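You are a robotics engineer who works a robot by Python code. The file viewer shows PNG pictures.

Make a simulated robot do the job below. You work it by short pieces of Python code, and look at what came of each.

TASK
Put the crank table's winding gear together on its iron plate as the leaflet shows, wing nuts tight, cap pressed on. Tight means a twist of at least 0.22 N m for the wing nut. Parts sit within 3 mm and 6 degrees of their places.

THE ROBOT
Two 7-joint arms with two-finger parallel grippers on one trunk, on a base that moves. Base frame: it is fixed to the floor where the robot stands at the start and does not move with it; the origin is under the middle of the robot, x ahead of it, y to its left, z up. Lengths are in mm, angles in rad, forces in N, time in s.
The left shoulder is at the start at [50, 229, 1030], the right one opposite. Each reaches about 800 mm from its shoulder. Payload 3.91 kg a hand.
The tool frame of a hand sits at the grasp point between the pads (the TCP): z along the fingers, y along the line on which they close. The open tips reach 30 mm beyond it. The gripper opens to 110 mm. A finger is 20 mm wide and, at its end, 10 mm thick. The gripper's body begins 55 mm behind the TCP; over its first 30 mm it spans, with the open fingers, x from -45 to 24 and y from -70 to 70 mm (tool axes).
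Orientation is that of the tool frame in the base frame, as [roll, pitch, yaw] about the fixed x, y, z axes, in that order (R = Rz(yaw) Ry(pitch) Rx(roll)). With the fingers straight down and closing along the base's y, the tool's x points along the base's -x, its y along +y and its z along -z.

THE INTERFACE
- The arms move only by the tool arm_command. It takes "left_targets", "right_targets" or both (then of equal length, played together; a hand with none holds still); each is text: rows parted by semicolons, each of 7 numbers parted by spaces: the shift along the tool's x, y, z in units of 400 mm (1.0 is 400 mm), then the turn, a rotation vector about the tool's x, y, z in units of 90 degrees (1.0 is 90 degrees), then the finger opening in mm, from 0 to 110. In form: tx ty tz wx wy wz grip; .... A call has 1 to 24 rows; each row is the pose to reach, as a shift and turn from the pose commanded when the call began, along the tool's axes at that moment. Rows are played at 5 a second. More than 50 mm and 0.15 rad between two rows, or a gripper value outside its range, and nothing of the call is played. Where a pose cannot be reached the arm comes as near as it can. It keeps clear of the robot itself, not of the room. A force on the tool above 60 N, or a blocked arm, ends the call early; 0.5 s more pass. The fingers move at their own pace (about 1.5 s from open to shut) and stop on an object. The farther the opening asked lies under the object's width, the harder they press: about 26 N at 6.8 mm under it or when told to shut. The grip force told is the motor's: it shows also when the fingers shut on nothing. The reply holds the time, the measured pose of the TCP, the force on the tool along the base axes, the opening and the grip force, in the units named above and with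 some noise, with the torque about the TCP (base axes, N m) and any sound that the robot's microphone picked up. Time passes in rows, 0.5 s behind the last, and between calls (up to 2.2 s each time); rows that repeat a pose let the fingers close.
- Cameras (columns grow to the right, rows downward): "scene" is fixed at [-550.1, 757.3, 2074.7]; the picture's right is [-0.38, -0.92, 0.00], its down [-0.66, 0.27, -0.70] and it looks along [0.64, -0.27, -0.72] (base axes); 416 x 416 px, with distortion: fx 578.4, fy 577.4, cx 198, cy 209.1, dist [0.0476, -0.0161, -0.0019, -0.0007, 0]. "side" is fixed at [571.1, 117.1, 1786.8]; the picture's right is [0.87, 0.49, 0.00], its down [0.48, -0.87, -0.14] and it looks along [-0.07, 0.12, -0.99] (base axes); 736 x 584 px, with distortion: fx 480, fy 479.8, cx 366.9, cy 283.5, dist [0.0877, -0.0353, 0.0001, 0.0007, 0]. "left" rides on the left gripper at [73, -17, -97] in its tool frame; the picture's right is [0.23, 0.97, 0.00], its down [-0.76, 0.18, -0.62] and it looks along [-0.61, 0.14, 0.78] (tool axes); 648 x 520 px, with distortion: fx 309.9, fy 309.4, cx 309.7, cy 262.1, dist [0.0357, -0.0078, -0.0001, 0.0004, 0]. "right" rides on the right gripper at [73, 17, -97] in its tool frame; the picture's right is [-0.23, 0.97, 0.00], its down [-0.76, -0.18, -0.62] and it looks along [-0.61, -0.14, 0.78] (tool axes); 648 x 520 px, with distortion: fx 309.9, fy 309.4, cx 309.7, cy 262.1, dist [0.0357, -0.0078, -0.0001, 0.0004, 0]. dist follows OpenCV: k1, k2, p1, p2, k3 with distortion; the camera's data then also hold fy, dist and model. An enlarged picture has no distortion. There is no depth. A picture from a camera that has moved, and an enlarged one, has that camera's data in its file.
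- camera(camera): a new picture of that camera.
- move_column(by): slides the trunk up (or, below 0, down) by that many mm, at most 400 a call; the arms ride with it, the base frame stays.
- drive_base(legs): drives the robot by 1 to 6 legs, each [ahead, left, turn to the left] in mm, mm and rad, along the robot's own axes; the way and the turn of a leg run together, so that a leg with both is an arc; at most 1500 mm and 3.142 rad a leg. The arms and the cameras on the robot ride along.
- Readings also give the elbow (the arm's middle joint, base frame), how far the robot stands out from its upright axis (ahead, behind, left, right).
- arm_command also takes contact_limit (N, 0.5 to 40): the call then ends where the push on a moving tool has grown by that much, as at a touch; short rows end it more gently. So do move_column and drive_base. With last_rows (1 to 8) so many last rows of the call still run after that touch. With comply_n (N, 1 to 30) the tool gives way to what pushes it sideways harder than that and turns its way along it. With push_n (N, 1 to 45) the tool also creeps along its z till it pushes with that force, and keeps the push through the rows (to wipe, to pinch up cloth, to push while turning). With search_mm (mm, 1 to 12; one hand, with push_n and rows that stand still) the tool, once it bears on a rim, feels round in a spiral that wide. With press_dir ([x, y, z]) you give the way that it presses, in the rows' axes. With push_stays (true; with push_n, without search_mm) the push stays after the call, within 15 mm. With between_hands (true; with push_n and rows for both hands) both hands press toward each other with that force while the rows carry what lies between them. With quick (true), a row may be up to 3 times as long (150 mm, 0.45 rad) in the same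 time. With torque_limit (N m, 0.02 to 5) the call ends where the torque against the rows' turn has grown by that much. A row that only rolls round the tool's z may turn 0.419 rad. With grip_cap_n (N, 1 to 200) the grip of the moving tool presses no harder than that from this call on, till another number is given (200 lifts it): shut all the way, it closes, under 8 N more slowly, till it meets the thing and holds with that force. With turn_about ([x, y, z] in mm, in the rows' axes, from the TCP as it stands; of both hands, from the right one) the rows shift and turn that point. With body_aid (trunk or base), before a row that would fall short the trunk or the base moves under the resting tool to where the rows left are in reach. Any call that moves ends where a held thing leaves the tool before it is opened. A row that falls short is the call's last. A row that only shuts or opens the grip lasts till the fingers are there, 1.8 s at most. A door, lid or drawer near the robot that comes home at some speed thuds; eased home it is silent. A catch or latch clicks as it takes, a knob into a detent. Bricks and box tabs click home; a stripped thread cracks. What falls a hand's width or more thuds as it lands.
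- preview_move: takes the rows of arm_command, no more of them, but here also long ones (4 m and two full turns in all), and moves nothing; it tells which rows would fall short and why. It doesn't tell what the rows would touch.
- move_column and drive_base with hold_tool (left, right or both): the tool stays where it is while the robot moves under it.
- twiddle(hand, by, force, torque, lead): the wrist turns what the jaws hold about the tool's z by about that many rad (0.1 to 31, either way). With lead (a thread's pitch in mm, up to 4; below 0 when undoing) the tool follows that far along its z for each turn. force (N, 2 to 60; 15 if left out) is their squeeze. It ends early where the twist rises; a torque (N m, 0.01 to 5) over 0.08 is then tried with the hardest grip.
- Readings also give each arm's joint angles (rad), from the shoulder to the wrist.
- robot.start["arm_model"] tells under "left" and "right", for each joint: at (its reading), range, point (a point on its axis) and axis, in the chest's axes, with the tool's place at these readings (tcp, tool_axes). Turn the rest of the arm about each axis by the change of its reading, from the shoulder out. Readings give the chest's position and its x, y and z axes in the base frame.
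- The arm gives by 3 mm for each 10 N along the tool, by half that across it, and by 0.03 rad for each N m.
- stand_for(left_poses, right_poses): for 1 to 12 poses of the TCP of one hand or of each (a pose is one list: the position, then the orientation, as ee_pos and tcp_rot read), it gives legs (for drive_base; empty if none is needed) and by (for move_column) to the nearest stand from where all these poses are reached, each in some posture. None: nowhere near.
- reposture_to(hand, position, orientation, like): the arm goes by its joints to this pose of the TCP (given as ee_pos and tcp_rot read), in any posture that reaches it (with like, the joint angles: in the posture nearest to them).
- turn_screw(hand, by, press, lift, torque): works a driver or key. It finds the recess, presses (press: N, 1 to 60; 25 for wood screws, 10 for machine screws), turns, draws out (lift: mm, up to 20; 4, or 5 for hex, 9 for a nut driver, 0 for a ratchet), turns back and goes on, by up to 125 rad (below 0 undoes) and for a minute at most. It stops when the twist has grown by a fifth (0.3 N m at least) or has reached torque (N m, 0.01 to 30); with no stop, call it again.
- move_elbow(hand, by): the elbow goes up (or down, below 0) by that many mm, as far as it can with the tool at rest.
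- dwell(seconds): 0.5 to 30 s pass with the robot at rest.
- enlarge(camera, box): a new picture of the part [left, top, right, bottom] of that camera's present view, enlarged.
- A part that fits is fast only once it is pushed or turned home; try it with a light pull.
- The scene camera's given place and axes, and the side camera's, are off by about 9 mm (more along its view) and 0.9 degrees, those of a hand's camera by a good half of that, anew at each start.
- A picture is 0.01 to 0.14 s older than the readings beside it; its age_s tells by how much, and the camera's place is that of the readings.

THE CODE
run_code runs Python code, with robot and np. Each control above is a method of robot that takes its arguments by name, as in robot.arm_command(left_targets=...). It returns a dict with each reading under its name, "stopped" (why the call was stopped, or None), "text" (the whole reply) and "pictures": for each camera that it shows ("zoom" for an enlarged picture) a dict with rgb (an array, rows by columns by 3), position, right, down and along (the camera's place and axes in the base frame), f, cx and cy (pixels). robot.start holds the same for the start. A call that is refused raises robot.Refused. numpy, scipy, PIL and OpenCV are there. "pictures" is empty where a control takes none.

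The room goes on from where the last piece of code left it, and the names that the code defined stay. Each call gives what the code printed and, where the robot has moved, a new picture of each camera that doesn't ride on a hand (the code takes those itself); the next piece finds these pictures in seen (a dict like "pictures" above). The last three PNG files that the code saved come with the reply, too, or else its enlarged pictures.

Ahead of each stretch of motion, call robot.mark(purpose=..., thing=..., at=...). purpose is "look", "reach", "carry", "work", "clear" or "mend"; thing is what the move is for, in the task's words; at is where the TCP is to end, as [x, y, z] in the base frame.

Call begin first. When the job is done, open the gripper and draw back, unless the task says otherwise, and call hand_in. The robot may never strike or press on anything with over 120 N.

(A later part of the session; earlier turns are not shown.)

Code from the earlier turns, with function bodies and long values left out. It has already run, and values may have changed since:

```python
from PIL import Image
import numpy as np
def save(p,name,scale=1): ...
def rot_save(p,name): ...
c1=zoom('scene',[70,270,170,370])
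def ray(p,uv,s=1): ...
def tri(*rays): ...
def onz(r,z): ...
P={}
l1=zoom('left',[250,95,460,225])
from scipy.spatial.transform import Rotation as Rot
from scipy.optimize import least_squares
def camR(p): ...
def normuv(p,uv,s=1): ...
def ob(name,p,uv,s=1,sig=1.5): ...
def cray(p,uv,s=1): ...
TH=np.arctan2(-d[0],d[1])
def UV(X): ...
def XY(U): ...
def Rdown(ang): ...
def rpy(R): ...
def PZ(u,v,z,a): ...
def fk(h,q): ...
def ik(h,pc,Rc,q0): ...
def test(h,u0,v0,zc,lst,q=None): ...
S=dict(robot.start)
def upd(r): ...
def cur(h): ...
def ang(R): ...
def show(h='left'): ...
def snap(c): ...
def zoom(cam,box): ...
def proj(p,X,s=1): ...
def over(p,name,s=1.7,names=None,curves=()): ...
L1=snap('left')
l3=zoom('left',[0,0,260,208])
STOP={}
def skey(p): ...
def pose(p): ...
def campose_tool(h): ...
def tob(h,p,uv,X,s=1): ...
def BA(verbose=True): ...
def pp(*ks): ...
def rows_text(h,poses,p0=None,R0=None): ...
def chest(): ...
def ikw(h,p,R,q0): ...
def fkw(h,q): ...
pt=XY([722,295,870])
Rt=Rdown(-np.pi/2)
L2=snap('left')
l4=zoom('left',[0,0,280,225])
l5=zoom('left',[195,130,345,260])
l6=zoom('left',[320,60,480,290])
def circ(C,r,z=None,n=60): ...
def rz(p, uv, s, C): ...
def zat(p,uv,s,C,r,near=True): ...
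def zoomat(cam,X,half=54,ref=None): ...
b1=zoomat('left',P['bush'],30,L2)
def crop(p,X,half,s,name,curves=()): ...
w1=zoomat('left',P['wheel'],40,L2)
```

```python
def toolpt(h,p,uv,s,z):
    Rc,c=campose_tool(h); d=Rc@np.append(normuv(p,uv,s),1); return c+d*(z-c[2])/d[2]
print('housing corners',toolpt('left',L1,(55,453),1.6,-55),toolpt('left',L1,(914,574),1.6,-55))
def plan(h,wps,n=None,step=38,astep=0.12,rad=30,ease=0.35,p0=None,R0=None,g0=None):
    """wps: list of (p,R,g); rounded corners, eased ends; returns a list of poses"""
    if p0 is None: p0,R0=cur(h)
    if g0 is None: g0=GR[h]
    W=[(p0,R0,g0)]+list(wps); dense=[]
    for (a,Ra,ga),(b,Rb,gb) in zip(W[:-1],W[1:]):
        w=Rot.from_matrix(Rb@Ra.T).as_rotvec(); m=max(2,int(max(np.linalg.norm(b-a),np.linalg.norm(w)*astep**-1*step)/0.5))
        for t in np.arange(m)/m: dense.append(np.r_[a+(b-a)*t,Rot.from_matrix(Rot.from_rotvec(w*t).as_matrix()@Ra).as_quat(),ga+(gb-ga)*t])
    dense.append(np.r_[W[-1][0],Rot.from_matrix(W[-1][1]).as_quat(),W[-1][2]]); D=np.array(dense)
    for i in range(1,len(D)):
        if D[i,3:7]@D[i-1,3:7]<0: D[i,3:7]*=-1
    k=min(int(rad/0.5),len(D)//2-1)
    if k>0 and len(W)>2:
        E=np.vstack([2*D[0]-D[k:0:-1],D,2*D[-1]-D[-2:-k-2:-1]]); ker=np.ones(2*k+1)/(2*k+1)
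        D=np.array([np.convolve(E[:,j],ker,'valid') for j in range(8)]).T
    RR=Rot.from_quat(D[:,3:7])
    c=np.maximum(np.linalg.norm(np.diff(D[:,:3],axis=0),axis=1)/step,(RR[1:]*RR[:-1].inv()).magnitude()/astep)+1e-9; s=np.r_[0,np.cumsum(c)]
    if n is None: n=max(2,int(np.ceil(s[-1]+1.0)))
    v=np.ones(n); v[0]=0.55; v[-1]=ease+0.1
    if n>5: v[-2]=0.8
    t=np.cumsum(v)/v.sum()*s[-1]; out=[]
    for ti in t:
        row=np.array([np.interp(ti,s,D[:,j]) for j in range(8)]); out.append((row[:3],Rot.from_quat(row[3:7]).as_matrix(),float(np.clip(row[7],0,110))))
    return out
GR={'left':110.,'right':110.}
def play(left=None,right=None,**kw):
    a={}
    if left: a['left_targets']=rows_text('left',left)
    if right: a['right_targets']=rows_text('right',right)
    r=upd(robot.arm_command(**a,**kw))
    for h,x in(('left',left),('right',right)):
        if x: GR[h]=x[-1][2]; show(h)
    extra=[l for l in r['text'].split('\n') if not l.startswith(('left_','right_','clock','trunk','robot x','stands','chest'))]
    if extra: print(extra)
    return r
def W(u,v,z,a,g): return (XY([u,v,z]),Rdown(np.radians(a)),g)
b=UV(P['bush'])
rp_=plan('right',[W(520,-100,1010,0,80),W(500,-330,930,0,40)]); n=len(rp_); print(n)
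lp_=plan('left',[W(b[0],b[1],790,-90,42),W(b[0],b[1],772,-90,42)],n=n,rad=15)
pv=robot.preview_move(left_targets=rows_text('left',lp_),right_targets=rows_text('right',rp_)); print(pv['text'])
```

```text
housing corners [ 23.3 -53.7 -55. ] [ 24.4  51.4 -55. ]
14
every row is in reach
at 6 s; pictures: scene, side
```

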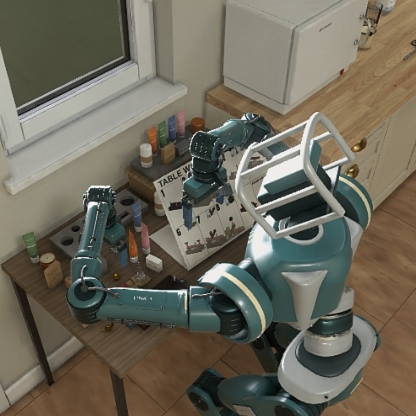

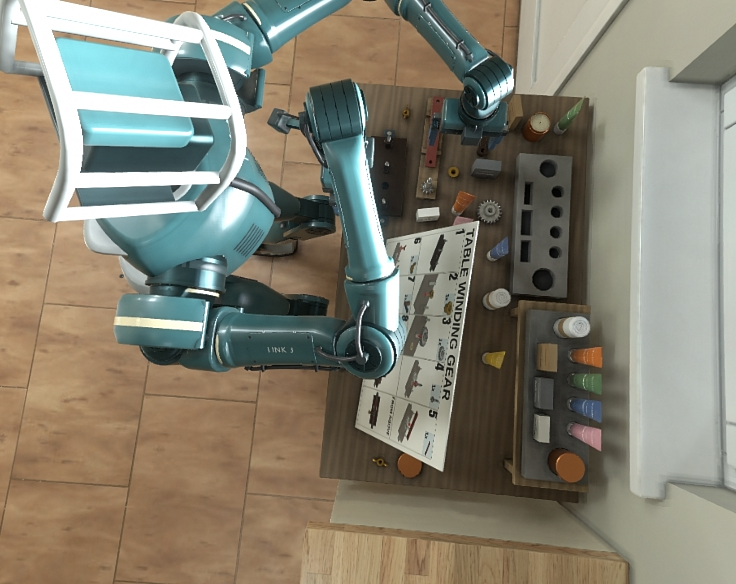

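```python
play(left=lp_,right=rp_)
L3=snap('left'); print(over(L3,'a.png',1.7,curves=[circ(P['bush'],11.9)]))
R2=snap('right'); print(over(R2,'b.png',1.7))
```

```text
left t 10.0 uvz [727.58, 278.83, 769.9] a -89.94 lean(deg u,v) [0.32, 0.23] open 42.4 grip 0.0 F [-0.0, -0.1, -0.6] M [0.006, -0.036, -0.01] q [1.398, 0.674, -1.524, 1.571, 1.429, -1.511, -0.675] stop None
right t 10.0 uvz [498.82, -328.97, 929.5] a 0.19 lean(deg u,v) [-0.0, 0.09] open 39.9 grip 0.1 F [1.2, 0.0, -0.3] M [-0.005, 0.013, -0.01] q [1.681, 1.756, -1.311, 2.213, -1.358, 1.874, -2.653] stop None
["left joints allow a turn about the tool's z of: [2.269, -3.665]", "right joints allow a turn about the tool's z of: [5.585, -0.349]"]
{'bathsoap1': (729, 353), 'bathsoap2': (931, 402), 'br1': (511, 154), 'br4': (324, 236), 'bush': (527, 323), 'cap': (103, 821), 'crankhole': (824, 166), 'facesoap': (382, 582), 'leaf_br': (188, 862), 'leaf_tl': (524, 497), 'orangetop1': (449, 864), 'orangetop2': (576, 881), 'piniontop': (237, 582), 'platecornerB2': (178, 523), 'screwB': (78, 518), 'wheel': (688, 567)}
{'cap': (833, 132), 'leaf_br': (587, 262), 'nutB': (503, 374), 'platecornerA1': (972, 291), 'studA_top': (971, 332)}
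at 10 s; pictures: scene, side, a.png, b.png
```

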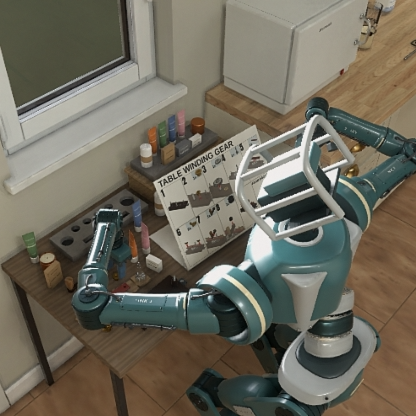

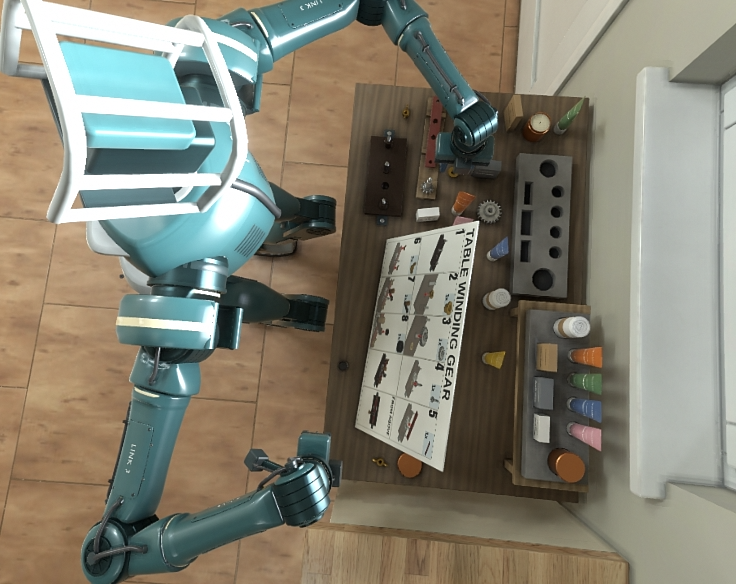

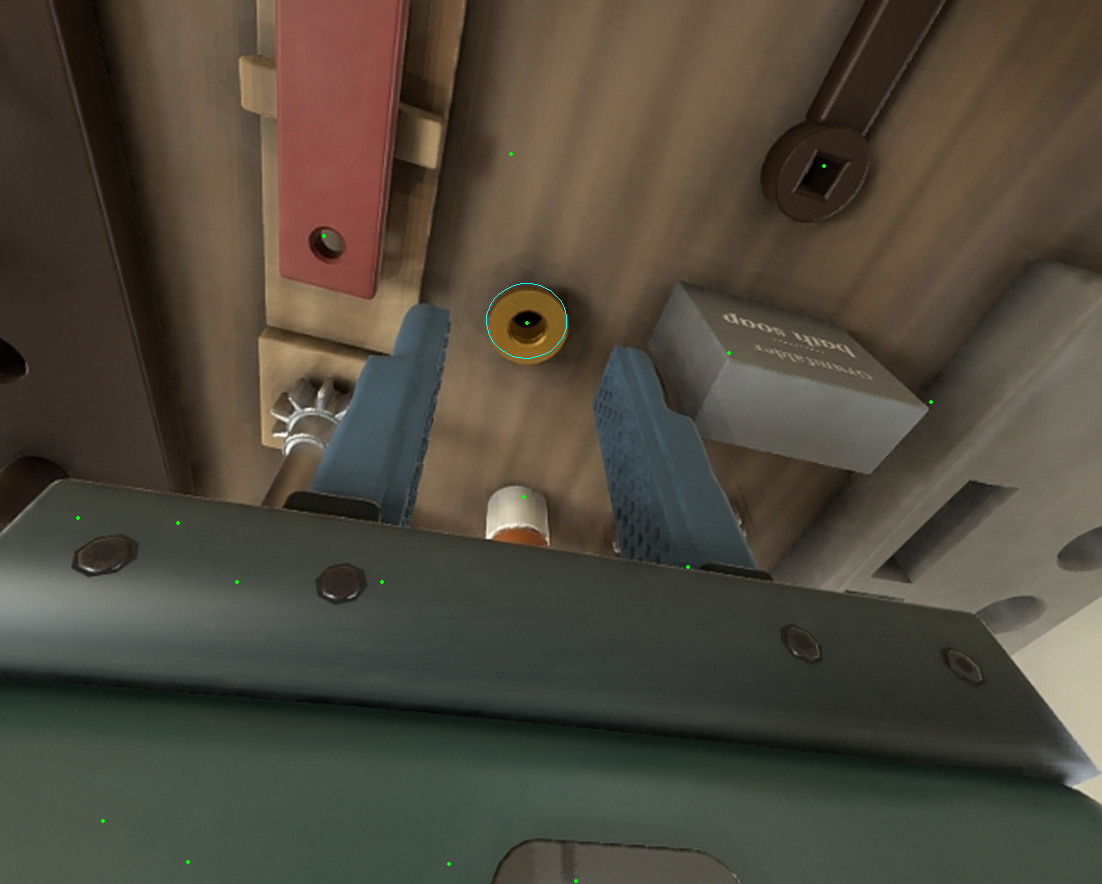

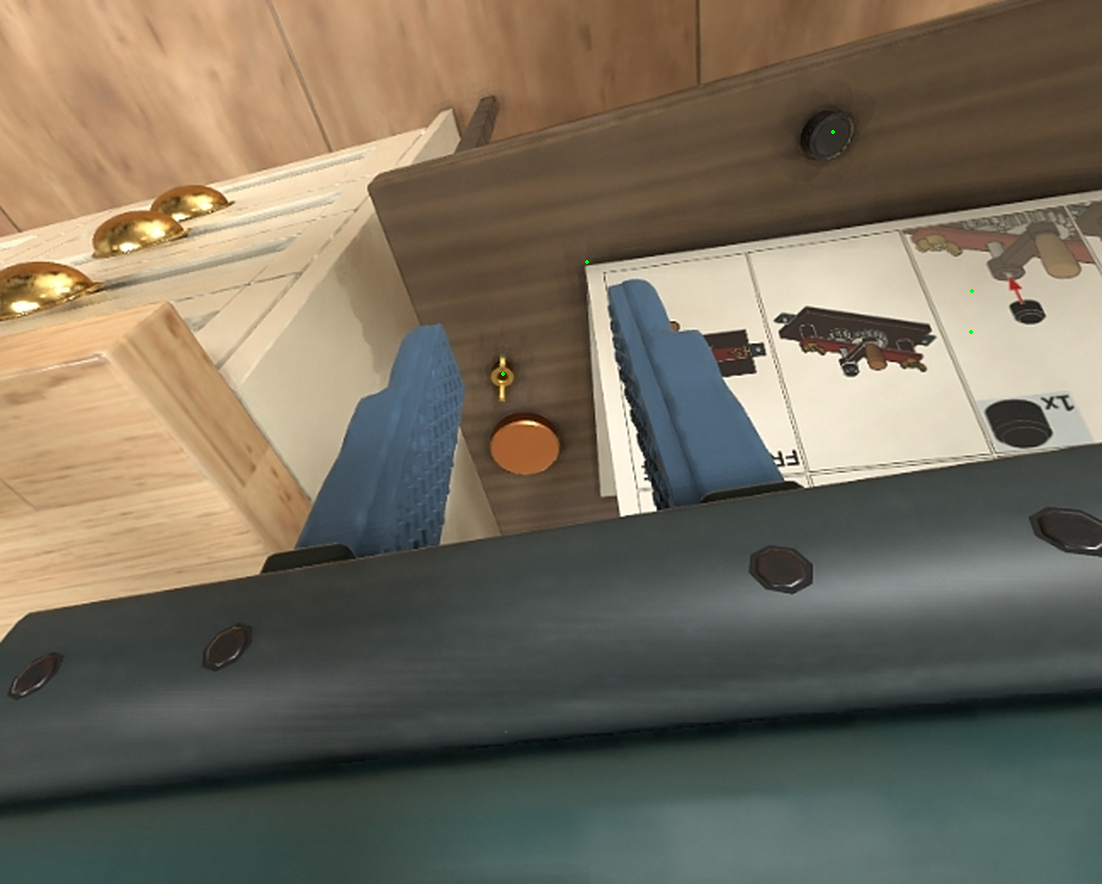

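```python
l7=zoom('left',[150,110,410,260]); over(l7,'a.png',1.7,names=[])
l8=zoom('left',[400,50,570,290]); over(l8,'b.png',1.7,names=[])
r4=zoom('right',[255,50,520,290]); over(r4,'c.png',1.7,names=[])
```

```text
at 10 s; pictures: a.png, b.png, c.png
```

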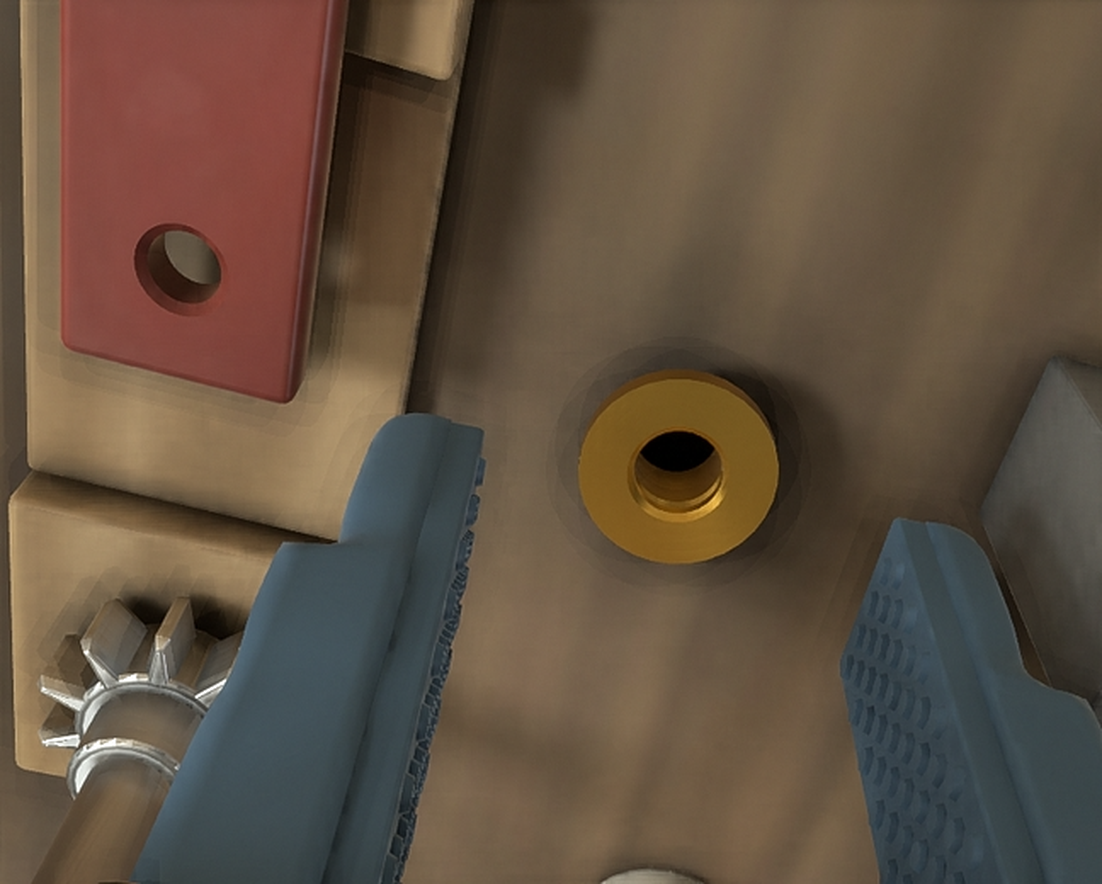

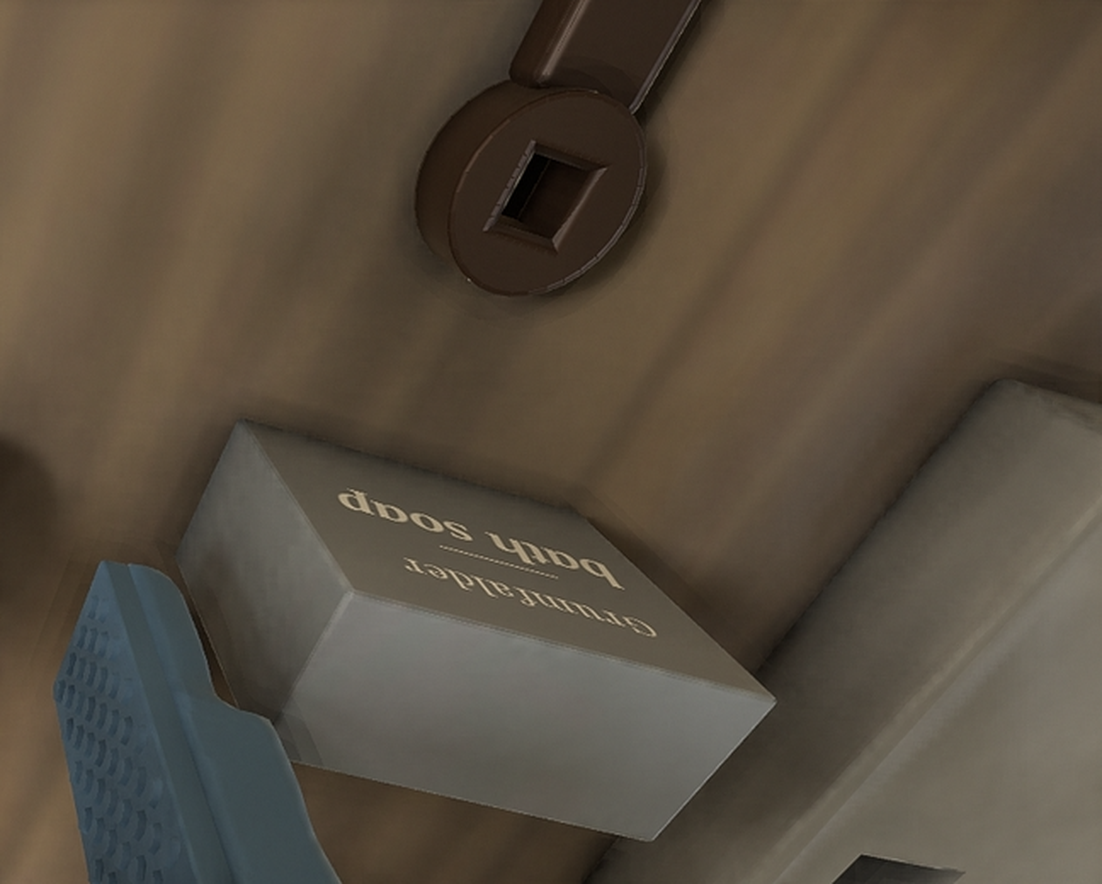

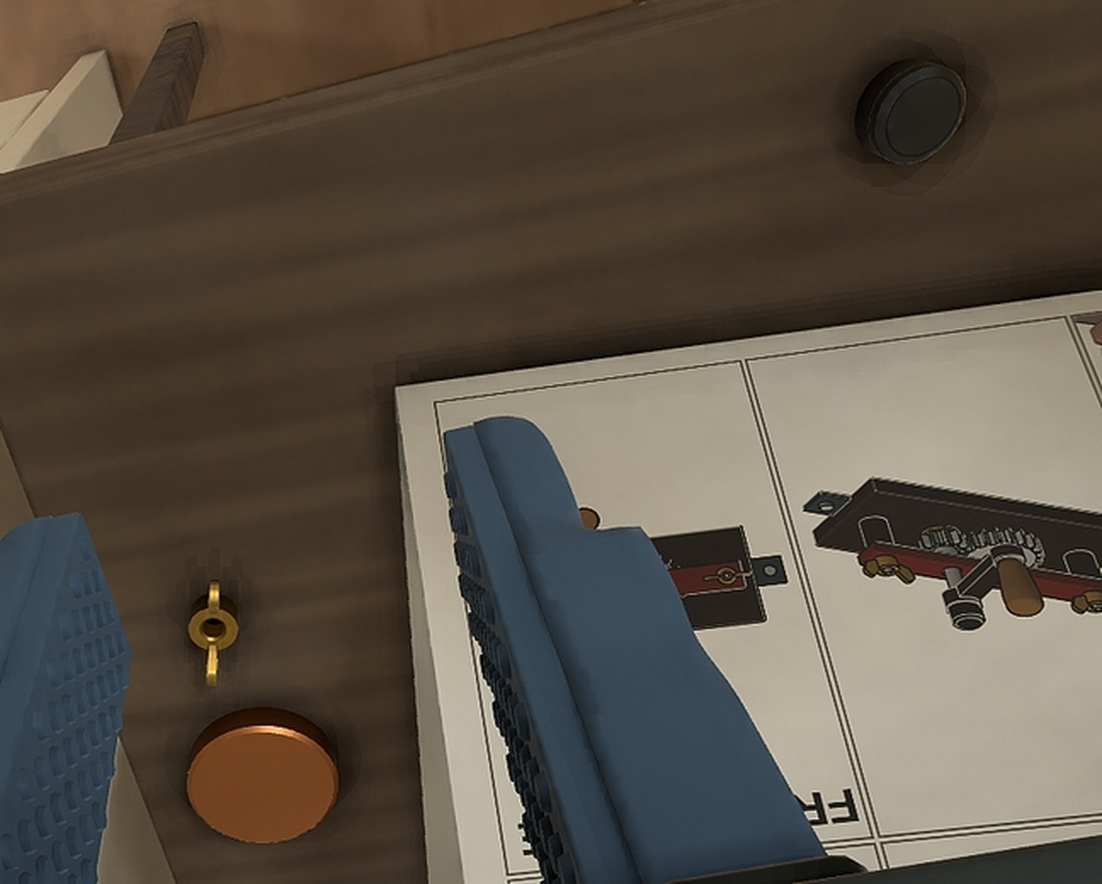

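```python
ob('bush',l7,(678.5,476),1.7,2); ob('br4',l7,(181,270),1.7,2)
ob('crankhole',l8,(546,197),1.7,2.5); ob('bathsoap1',l8,(353,591),1.7,4); ob('bathsoap2',l8,(775,700),1.7,4)
ob('cap',r4,(923,114),1.7); ob('nutB',r4,(213,627),1.7); ob('leaf_br',r4,(397,386),1.7,4)
tob('left',l7,(484,428),(10,-21.1,30),1.7); tob('left',l7,(893,518),(10,21.1,30),1.7); tob('left',l7,(839,666),(-10,21.1,30),1.7)
tob('right',r4,(79,513),(10,-20,30),1.7); tob('right',r4,(131,658),(-10,-20,30),1.7); tob('right',r4,(444,432),(10,20,30),1.7)
BA(); pp()
def toolpose(p):
    R,o=pose(p); Rc,c=campose_tool(p['cam']); Rt=R@Rc.T; return o-Rt@c,Rt
def rep(t,R): return UV(t).round(2).tolist(),round(ang(R),2),np.degrees(UV(R[:,2])[:2]).round(2).tolist()
print('tool by camera',rep(*toolpose(L3)),'reading',rep(*cur('left')),'model',rep(*fkw('left',S['left_joint angles'])[:2]))
for k,v in STOP.items(): print(k[0],v[:3].round(2).tolist(),np.degrees(v[3:]).round(2).tolist())
def after(rows,C):
    x=np.array(rows.split(';')[-1].split(),float); return C[0]+C[1]@x[:3]*400, C[1]@Rot.from_rotvec(x[3:6]*np.pi/2).as_matrix()
```

```text
side [2.4 2.9 2. ] [-0.48, -0.33, -0.07]
scene [-1.3 -0.5 -6.4] [1.4, 0.48, -0.14]
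left [-1.   1.7  4.6] [-0.26, 0.54, 0.21]
right [-1.7  5.1 13.4] [-0.35, 0.14, 0.1]
rms 0.53 tool [ 0.6 -0.1  0.4  0.6  0.3 -0.1 -0.4  1.  -0.4  0.   0.8  1.1 -0.3 -0.7 -0.3  1.2  2.   0.5 -0.4 -0.7 -1.3  0.6  1.2 -0.7  1.5 -0.2 -1.7 -0. ]
  out platecornerB1 right [3.8 1.1]
  axle_top [575.27, 270.4, 755.95]
  bathsoap1 [771.73, 296.79, 757.02]
  bathsoap2 [826.35, 294.96, 757.25]
  br1 [680.11, 436.62, 731.11]
  br2 [677.97, 389.24, 731.15]
  br3 [676.16, 350.6, 731.19]
  br4 [673.63, 292.65, 731.15]
  bush [728.62, 276.91, 720.54]
  cap [516.49, -180.94, 720.79]
  crankhole [791.23, 333.18, 719.39]
  facesoap [698.07, 182.84, 749.55]
  hole [575.38, 232.21, 721.25]
  knobtop [792.76, 397.29, 759.86]
  leaf_br [553.94, -307.07, 714.16]
  leaf_tl [740.07, 96.59, 972.36]
  leaf_tr [703.92, -320.17, 972.35]
  nutA [609.45, 412.13, 717.43]
  nutB [613.32, -372.88, 717.44]
  orangetop1 [728.18, 195.5, 830.05]
  orangetop2 [760.65, 186.54, 830.02]
  piniontop [670.99, 232.85, 790.34]
  pinktop1 [725.92, 142.89, 829.31]
  pinktop2 [759.84, 138.51, 829.52]
  platecornerA1 [534.2, 347.25, 721.12]
  platecornerA2 [616.66, 347.44, 721.1]
  platecornerB1 [534.2, 165.39, 721.11]
  platecornerB2 [616.89, 165.42, 721.1]
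  screwA [575.4, 360.31, 714.27]
  screwB [575.64, 152.37, 714.32]
  studA_top [575.23, 328.25, 766.97]
  studB_top [575.39, 184.68, 767.0]
  wheel [815.42, 191.98, 730.42]
tool by camera ([727.52, 277.13, 771.08], np.float64(-89.96), [0.27, 0.36]) reading ([727.58, 278.83, 769.9], np.float64(-89.94), [0.32, 0.23]) model ([727.69, 279.3, 771.44], np.float64(-89.88), [0.26, 0.31])
left [-1.4, 0.02, -0.04] [0.02, -0.04, -0.05]
left [-0.05, 0.36, 0.0] [-0.04, -0.0, 0.02]
right [0.12, 0.36, -0.04] [-0.03, 0.01, 0.03]
right [-0.37, -0.02, -0.11] [-0.0, -0.02, -0.0]
left [0.29, -0.73, 0.26] [0.01, 0.03, 0.02]
left [-0.11, -0.82, -0.98] [0.03, 0.0, 0.0]
right [-0.07, -0.5, -0.14] [0.04, 0.0, -0.01]
at 10 s; pictures: none, as the robot has not moved
```

```python
# commanded poses, tracked from here on
p0=XY([723.39,295.23,870.7]); 
zl=XY([np.radians(-0.15),np.radians(-0.4),0]); 
def leanR(du,dv,a):
    z=XY([np.radians(du),np.radians(dv),0])+[0,0,-1]; z/=np.linalg.norm(z); ax=np.cross([0,0,-1],z)
    return Rot.from_rotvec(ax).as_matrix()@Rdown(np.radians(a))
Rm0=leanR(-0.15,-0.4,-89.94)
CMD={'left':after(rows_text('left',lp_,p0,Rm0),(pt,Rt)),'right':(rp_[-1][0],rp_[-1][1])}
print('cmd',rep(*CMD['left']))
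OFF={'left':np.zeros(3),'right':np.zeros(3)}
def mk(h,wps,**k): return plan(h,[(p+OFF[h],R,g) for p,R,g in wps],p0=CMD[h][0],R0=CMD[h][1],**k)
def play(left=None,right=None,**kw):
    a={}
    for h,x in(('left',left),('right',right)):
        if x: a[h+'_targets']=rows_text(h,x,*CMD[h])
    r=upd(robot.arm_command(**a,**kw))
    for h,x in(('left',left),('right',right)):
        if x:
            GR[h]=x[-1][2]; CMD[h]=(x[-1][0],x[-1][1]); show(h)
    extra=[l for l in r['text'].split('\n') if not l.startswith(('left_','right_','clock','trunk','robot x','stands','chest'))]
    if extra: print(extra)
    return r
def grip(h,g,poses=None):
    p,R=(poses[-1][:2] if poses else CMD[h]); return (poses or [])+[(p,R,g)]
OFF['left']=CMD['left'][0]-toolpose(L3)[0]; print(UV(OFF['left']))
b=UV(P['bush'])
pl=mk('left',[W(b[0],b[1],745.8,-90,36)],n=4)
play(left=grip('left',0,pl))
L4=snap('left'); l9=zoom('left',[220,160,400,300]); over(l9,'a.png',1.7,names=[],curves=[circ(P['bush'],11.9)])
```

```text
cmd ([727.1, 277.99, 771.19], np.float64(-90.06), [0.15, 0.4])
[-0.4  0.9  0.1]
left t 11.9 uvz [729.25, 278.62, 746.1] a -90.0 lean(deg u,v) [-0.15, -0.06] open 21.6 grip 26.3 F [-0.4, 0.8, 1.0] M [-0.022, -0.023, -0.01] q [1.353, 0.661, -1.534, 1.538, 1.403, -1.468, -0.693] stop None
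["left joints allow a turn about the tool's z of: [2.269, -3.665]"]
at 12 s; pictures: scene, side, a.png
```

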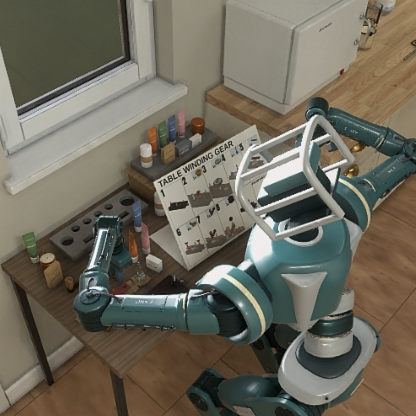

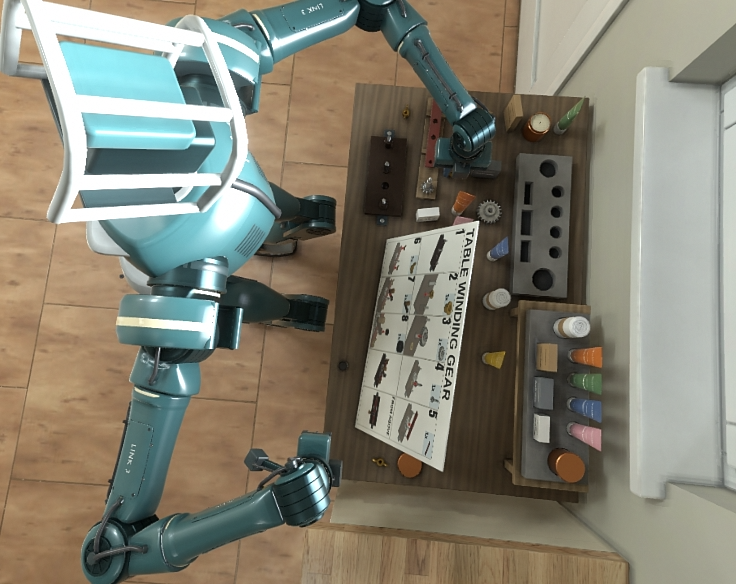

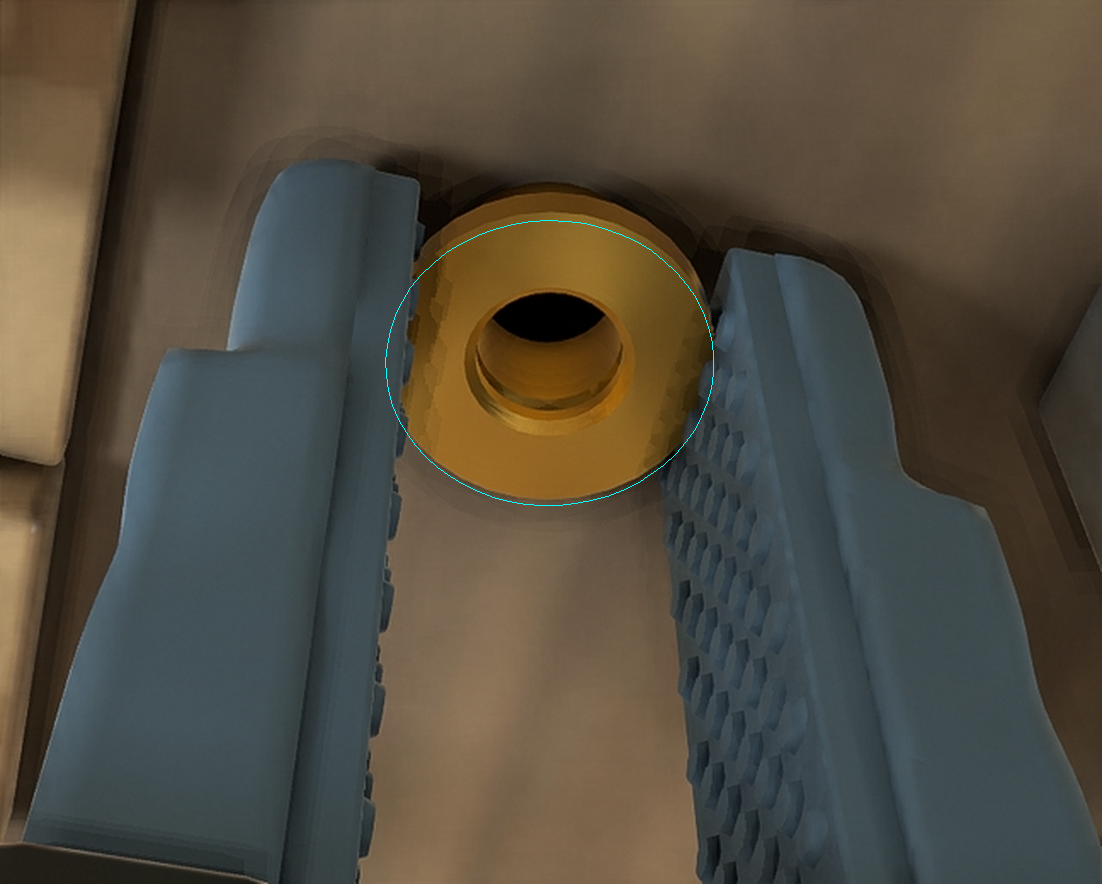

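```python
robot.mark(purpose='carry',thing='bush',at=[float(x) for x in XY([575.4,232.2,751])])
h_=UV(P['hole'])
pl=mk('left',[W(728.6,277,797,-90,0),W(640,272,803,-90,0),W(h_[0],h_[1],800,-90,0),W(h_[0],h_[1],778,-90,0)],rad=18,step=30)
play(left=pl)
L5=snap('left'); print(over(L5,'a.png',1.7,curves=[circ(P['hole'],7.7)]))
l10=zoom('left',[215,70,425,290]); over(l10,'b.png',1.7,names=[])
```

```text
left t 14.1 uvz [574.77, 234.22, 778.0] a -89.89 lean(deg u,v) [-0.15, -0.06] open 21.6 grip 26.1 F [0.2, 0.5, 0.1] M [-0.004, -0.009, 0.03] q [1.37, 0.784, -1.546, 2.176, 1.389, -1.553, -0.18] stop None
["left joints allow a turn about the tool's z of: [2.793, -3.142]"]
{'axle_top': (565, 229), 'br4': (965, 198), 'bush': (1064, 289), 'cap': (324, 793), 'facesoap': (827, 551), 'hole': (524, 320), 'leaf_br': (367, 838), 'leaf_tl': (524, 434), 'nutB': (423, 867), 'piniontop': (928, 535), 'pinktop1': (963, 872), 'platecornerB1': (376, 457), 'platecornerB2': (587, 493), 'screwB': (480, 487), 'studB_top': (488, 532), 'wheel': (1085, 544)}
at 14 s; pictures: scene, side, a.png, b.png
```

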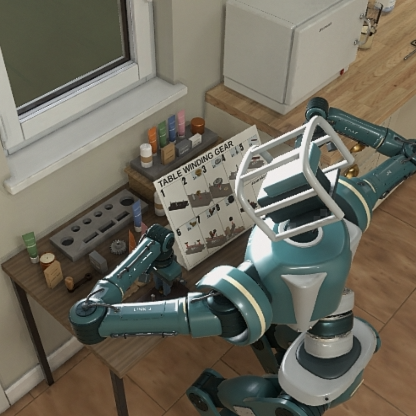

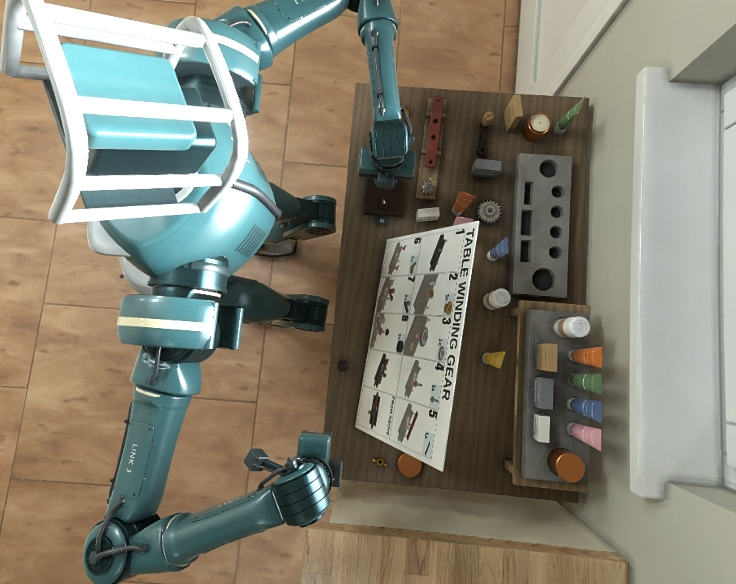

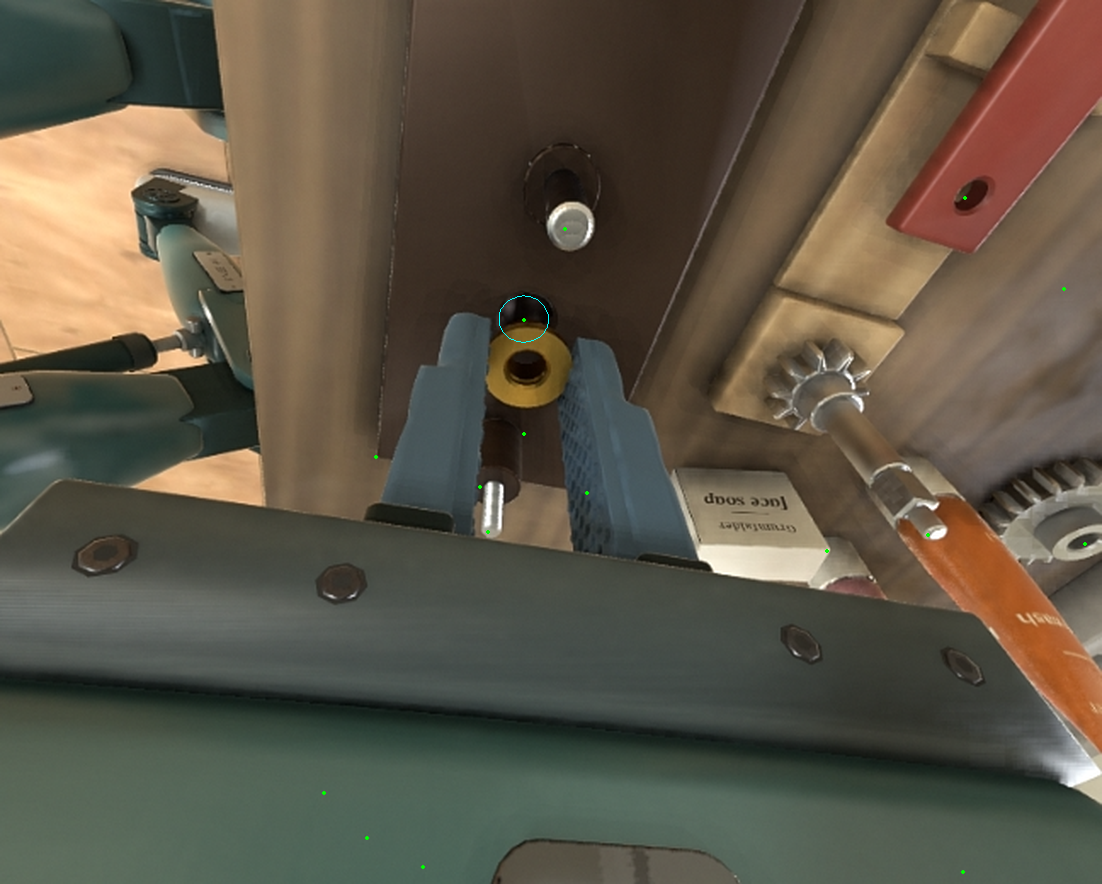

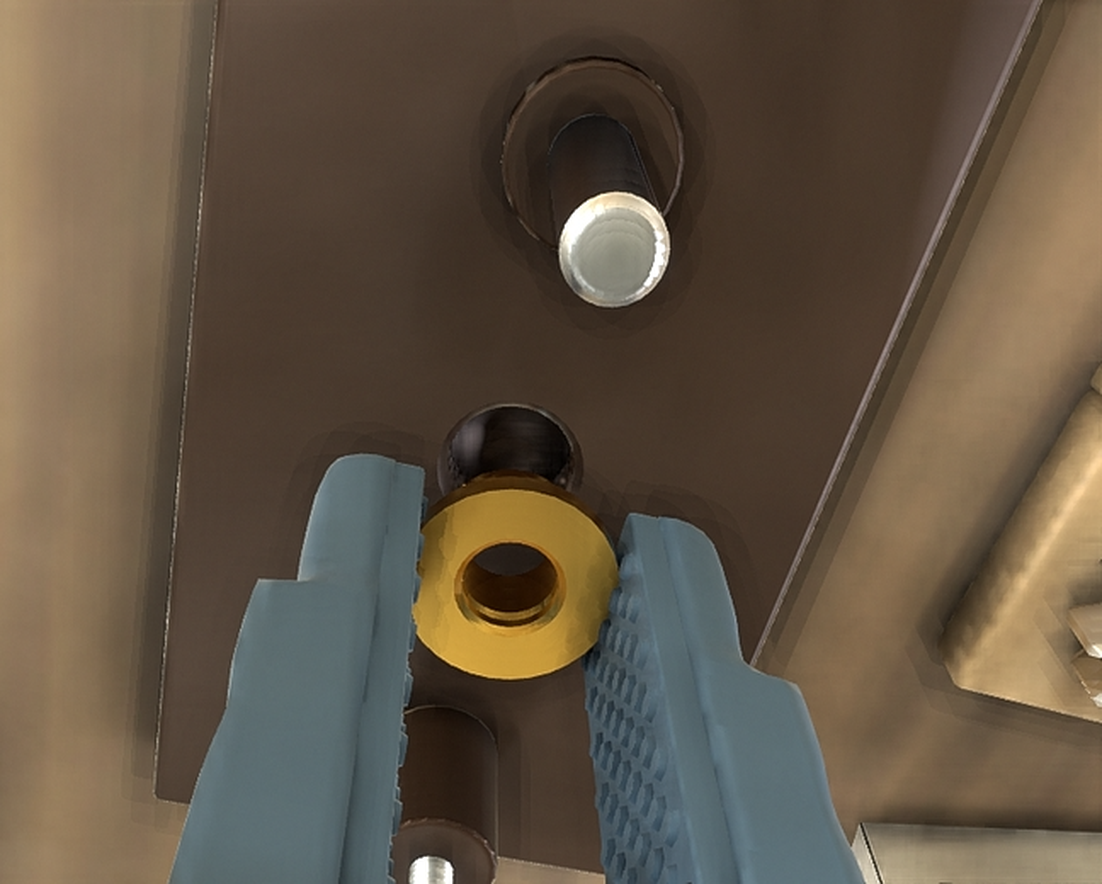

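```python
from scipy.ndimage import map_coordinates, gaussian_filter
def edgefit(p,C,r,arcs=((0,360),),win=5,free='xy',sign=0,it=2,sm=0.8):
    """fit a level circle to the picture's edges; arcs in degrees from the table's u axis"""
    img=gaussian_filter(p['rgb'].astype(float),(sm,sm,0)); C=np.array(C,float)
    th=np.concatenate([np.radians(np.arange(a,b,3.)) for a,b in arcs])+TH
    for _ in range(it):
        X=C+r*np.c_[np.cos(th),np.sin(th),0*th]; uv=proj(p,X)
        tg=proj(p,C+r*np.c_[np.cos(th+.01),np.sin(th+.01),0*th])-uv; n=np.c_[tg[:,1],-tg[:,0]]; n/=np.linalg.norm(n,axis=1,keepdims=True)
        n*=np.sign(((uv-proj(p,C))*n).sum(1))[:,None]
        s=np.arange(-win,win+.01,.25); Q=uv[:,None]+s[None,:,None]*n[:,None]
        I=np.stack([map_coordinates(img[...,c],[Q[...,1],Q[...,0]],order=1) for c in range(3)],-1); G=np.gradient(I,axis=1)
        g=np.linalg.norm(G,axis=2) if sign==0 else sign*G.sum(2)
        E=uv+s[g.argmax(1)][:,None]*n
        rays=[cray(p,e) for e in E]; o=rays[0][0]; d=np.array([x[1] for x in rays])
        def un(x):
            c=C.copy(); c[:2]=x[:2]; rr=r
            if 'z' in free: c[2]=x[2]
            if 'r' in free: rr=x[2]
            return c,rr
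        def f(x):
            c,rr=un(x); Y=o+d*((c[2]-o[2])/d[:,2])[:,None]; return np.linalg.norm(Y[:,:2]-c[:2],axis=1)-rr
        x0=list(C[:2])+([C[2]] if 'z' in free else [r] if 'r' in free else [])
        sol=least_squares(f,x0,loss='cauchy',f_scale=0.08); C,r=un(sol.x); win=max(2,win/2)
    return C,r,float(np.median(np.abs(sol.fun)))
for k,uv in dict(axle_top=(614,253),hole=(510,469),platecornerB1=(158,797)).items(): ob(k,l10,uv,1.7,2)
for k,uv in dict(br4=(970,194),piniontop=(936,533),studB_top=(492,533)).items(): ob(k,L5,uv,1.7,1.5)
BA(); pp('hole','axle_top','bush','piniontop','wheel','studB_top')
C0,r0,e=edgefit(b1,P['bush'],11.9,arcs=((180,360),),free='xyr'); print('bush radius',r0,e,UV(C0))
t,R=toolpose(L5); print('tool',rep(t,R),'cmd',rep(*CMD['left']))
C,r_,e=edgefit(l10,t+R@[0,0,25.3],r0,arcs=((40,150),(210,320)),win=7,free='xyz',it=3); print('bush in tool',(R.T@(C-t)).round(2).tolist(),e)
C2,r_,e=edgefit(l10,t+R@[0,0,25.3],r0,arcs=((40,150),(210,320)),win=7,free='xy',it=3); print('bush in tool',(R.T@(C2-t)).round(2).tolist(),e,UV(C2))
Hc,hr,e=edgefit(l10,P['hole'],8.5,arcs=((-10,190),),win=4,free='xyr'); print('hole',UV(Hc).round(2).tolist(),hr,e)
over(l10,'a.png',1.7,names=['axle_top'],curves=[circ(C,r0),circ(Hc,hr)])
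```

```text
side [2.8 2.7 2. ] [-0.48, -0.34, -0.07]
scene [-1.8 -0.8 -6.3] [1.39, 0.49, -0.15]
left [-1.2  1.8  4.7] [-0.23, 0.58, 0.25]
right [-1.7  5.  13.4] [-0.36, 0.15, 0.11]
rms 0.52 tool [ 0.6 -0.2  0.4  0.6  0.5 -0.2 -0.2  1.  -0.5  0.   0.7  1.1 -0.3 -0.7 -0.3  1.2  2.1  0.4 -0.2 -0.8 -1.1  0.6  1.2 -0.7  1.4 -0.2 -1.7 -0. ]
  out platecornerB1 right [3.8 1.1]
  hole [575.51, 232.32, 721.24]
  axle_top [575.51, 270.56, 755.94]
  bush [728.73, 277.08, 720.48]
  piniontop [671.13, 233.09, 790.34]
  wheel [815.56, 192.14, 730.33]
  studB_top [575.56, 184.76, 767.1]
bush radius 11.932702375910345 0.019223178003426433 [728.7 277.  720.5]
tool ([574.97, 232.95, 778.67], np.float64(-89.9), [-0.13, -0.01]) cmd ([574.96, 233.08, 778.12], np.float64(-90.0), [0.0, 0.0])
bush in tool [0.2, -0.02, 25.28] 0.04684437149569831
bush in tool [0.19, -0.02, 25.3] 0.04628803321923236 [574.9 233.1 753.4]
hole [575.35, 232.67, 721.24] 8.045303220261495 0.05166777888477103
at 14 s; pictures: a.png
```

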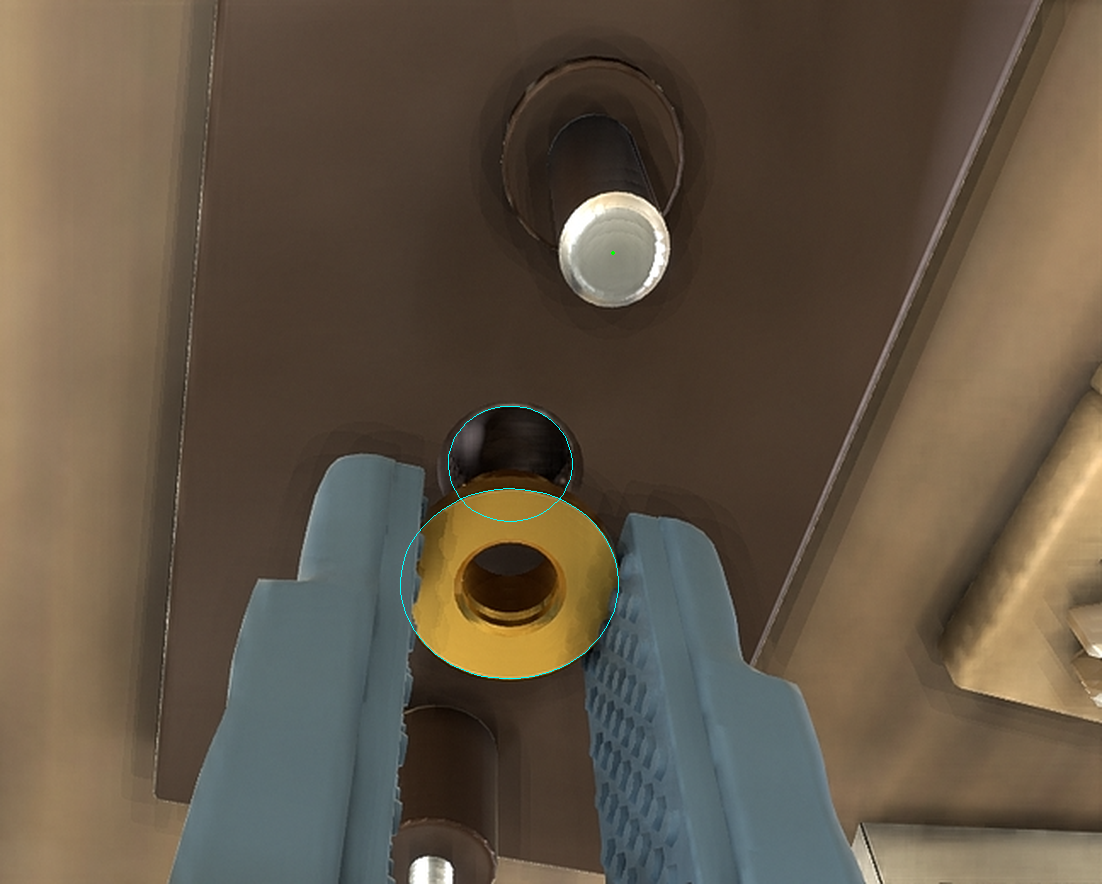

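```python
OFF['left']=CMD['left'][0]-t
h_=UV(P['hole'])
pl=mk('left',[W(h_[0],h_[1]-0.2,766,-90,0),W(h_[0],h_[1]-0.2,751.9,-90,0)],n=6,rad=3)
r=play(left=pl,contact_limit=8)
L6=snap('left'); l11=zoom('left',[215,70,425,290]); over(l11,'a.png',1.7,names=['axle_top'],curves=[circ(P['hole'],11.93,723.7)])
```

```text
left t 15.6 uvz [575.73, 232.46, 753.6] a -90.0 lean(deg u,v) [-0.03, 0.06] open 21.6 grip 26.2 F [-1.8, 1.5, 6.4] M [0.098, 0.022, 0.0] q [1.321, 0.775, -1.58, 2.154, 1.323, -1.517, -0.19] stop None
["left joints allow a turn about the tool's z of: [2.793, -3.316]"]
at 16 s; pictures: scene, side, a.png
```

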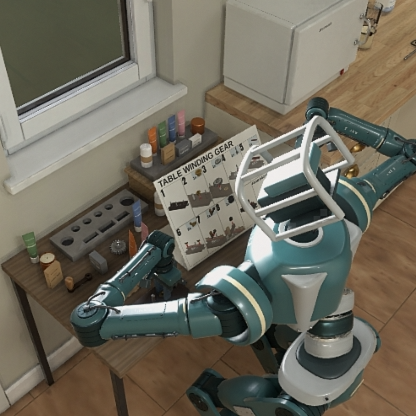

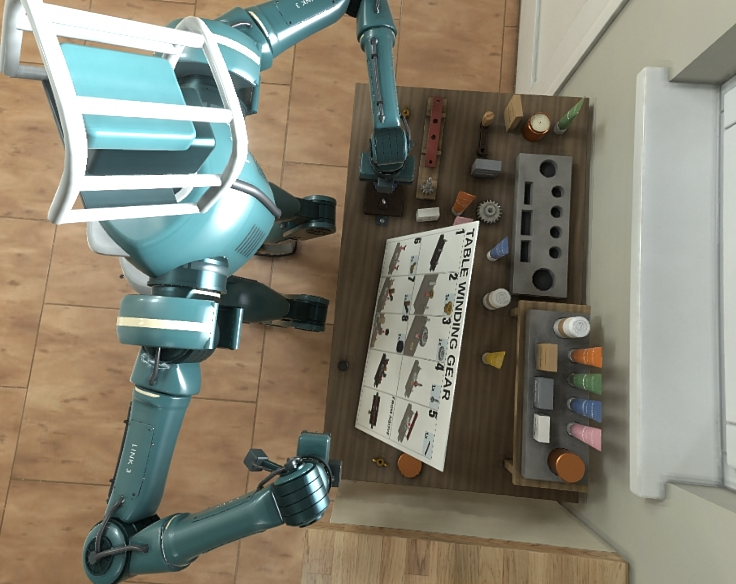

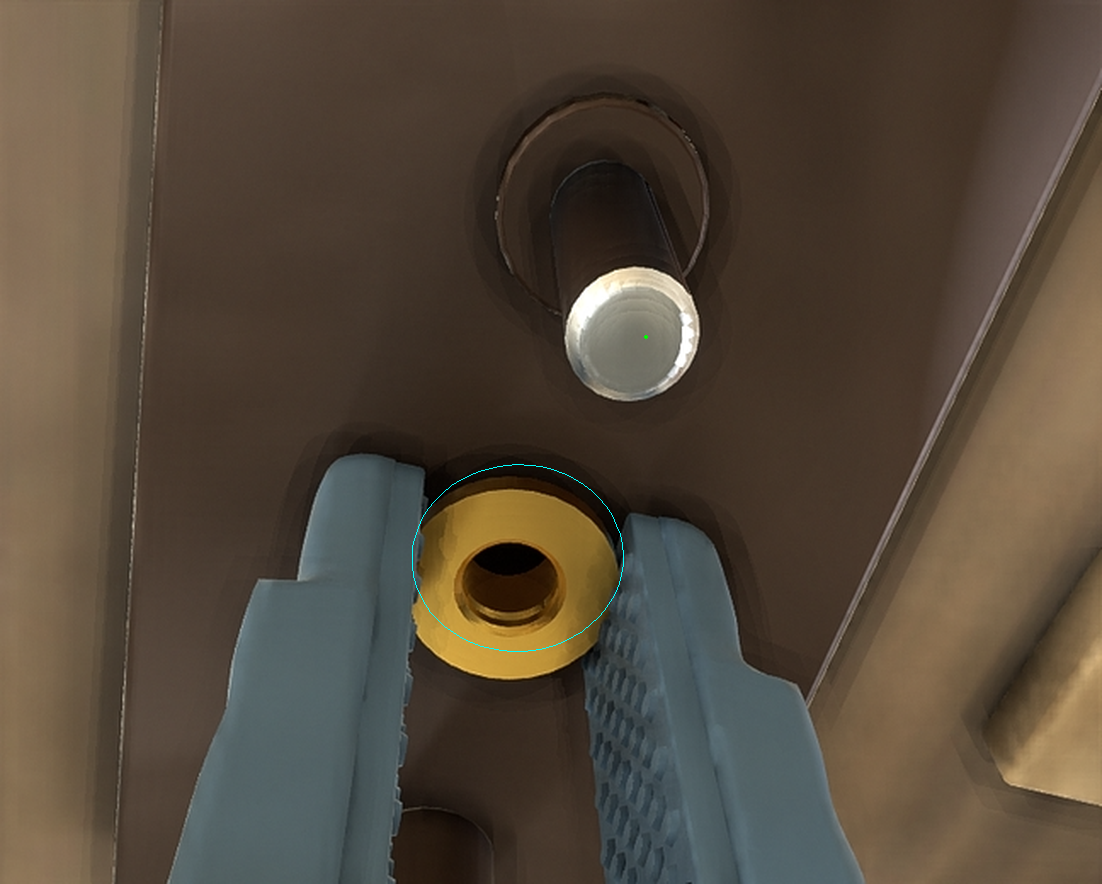

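```python
def loc(obs):
    """obs: list of (name,pic,uv,s); fits this stop's camera offset to known points"""
    k=skey(obs[0][1])
    def f(x):
        STOP[k]=x; r=[(proj(p,P[n] if isinstance(n,str) else n,s)-uv)/(1.5+0.06*p['f']*s/150) for n,p,uv,s in obs]
        return np.concatenate(r+[x/np.array([.9,.9,.9,.001,.001,.001])])
    sol=least_squares(f,np.zeros(6),x_scale=[1,1,1,.002,.002,.002]); STOP[k]=sol.x
    print('loc',sol.x[:3].round(2).tolist(),'res',sol.fun[:-6]); return toolpose(obs[0][1])
t,R=loc([('axle_top',l11,(631,339),1.7),(P['axle_top']*[1,1,0]+[0,0,723.6],l11,(603,209),1.7)])
print(rep(t,R),'cmd',rep(*CMD['left']))
C,r_,e=edgefit(l11,t+R@[0,0,25.3],r0,arcs=((40,150),(210,320)),win=7,free='xyz',it=3); print('bush',UV(C).round(2).tolist(),(R.T@(C-t)).round(2).tolist(),e)
```

```text
loc [1.09, -0.17, 0.62] res [ 0.6 -1.6 -0.6  2. ]
([575.67, 231.74, 753.98], np.float64(-89.91), [0.11, 0.05]) cmd ([575.5, 232.25, 751.34], np.float64(-90.0), [0.0, 0.0])
bush [575.69, 231.98, 728.72] [0.21, -0.03, 25.26] 0.03944816001289464
at 16 s; pictures: none, as the robot has not moved
```

```python
robot.mark(purpose='work',thing='bush',at=[float(x) for x in XY([575.5,232.2,751.5])])
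def rel(h,dz=0,du=0,dv=0,da=0,g=None,base=None):
    p,R=base or CMD[h]; return (p+XY([du,dv,dz]),Rot.from_euler('z',np.radians(da)).as_matrix()@R,GR[h] if g is None else g)
r=play(left=[rel('left',-1.5),rel('left',-3),rel('left',-4.2),rel('left',-4.2),rel('left',-4.2)])
L7=snap('left'); l12=zoom('left',[215,70,425,290]); over(l12,'a.png',1.7,names=['axle_top'])
```

```text
left t 16.7 uvz [575.73, 232.46, 753.6] a -90.0 lean(deg u,v) [-0.03, 0.06] open 21.6 grip 25.7 F [-2.7, 3.2, 18.3] M [0.088, 0.147, 0.0] q [1.321, 0.775, -1.578, 2.152, 1.323, -1.518, -0.19] stop None
["left joints allow a turn about the tool's z of: [2.793, -3.316]"]
at 17 s; pictures: scene, side, a.png
```

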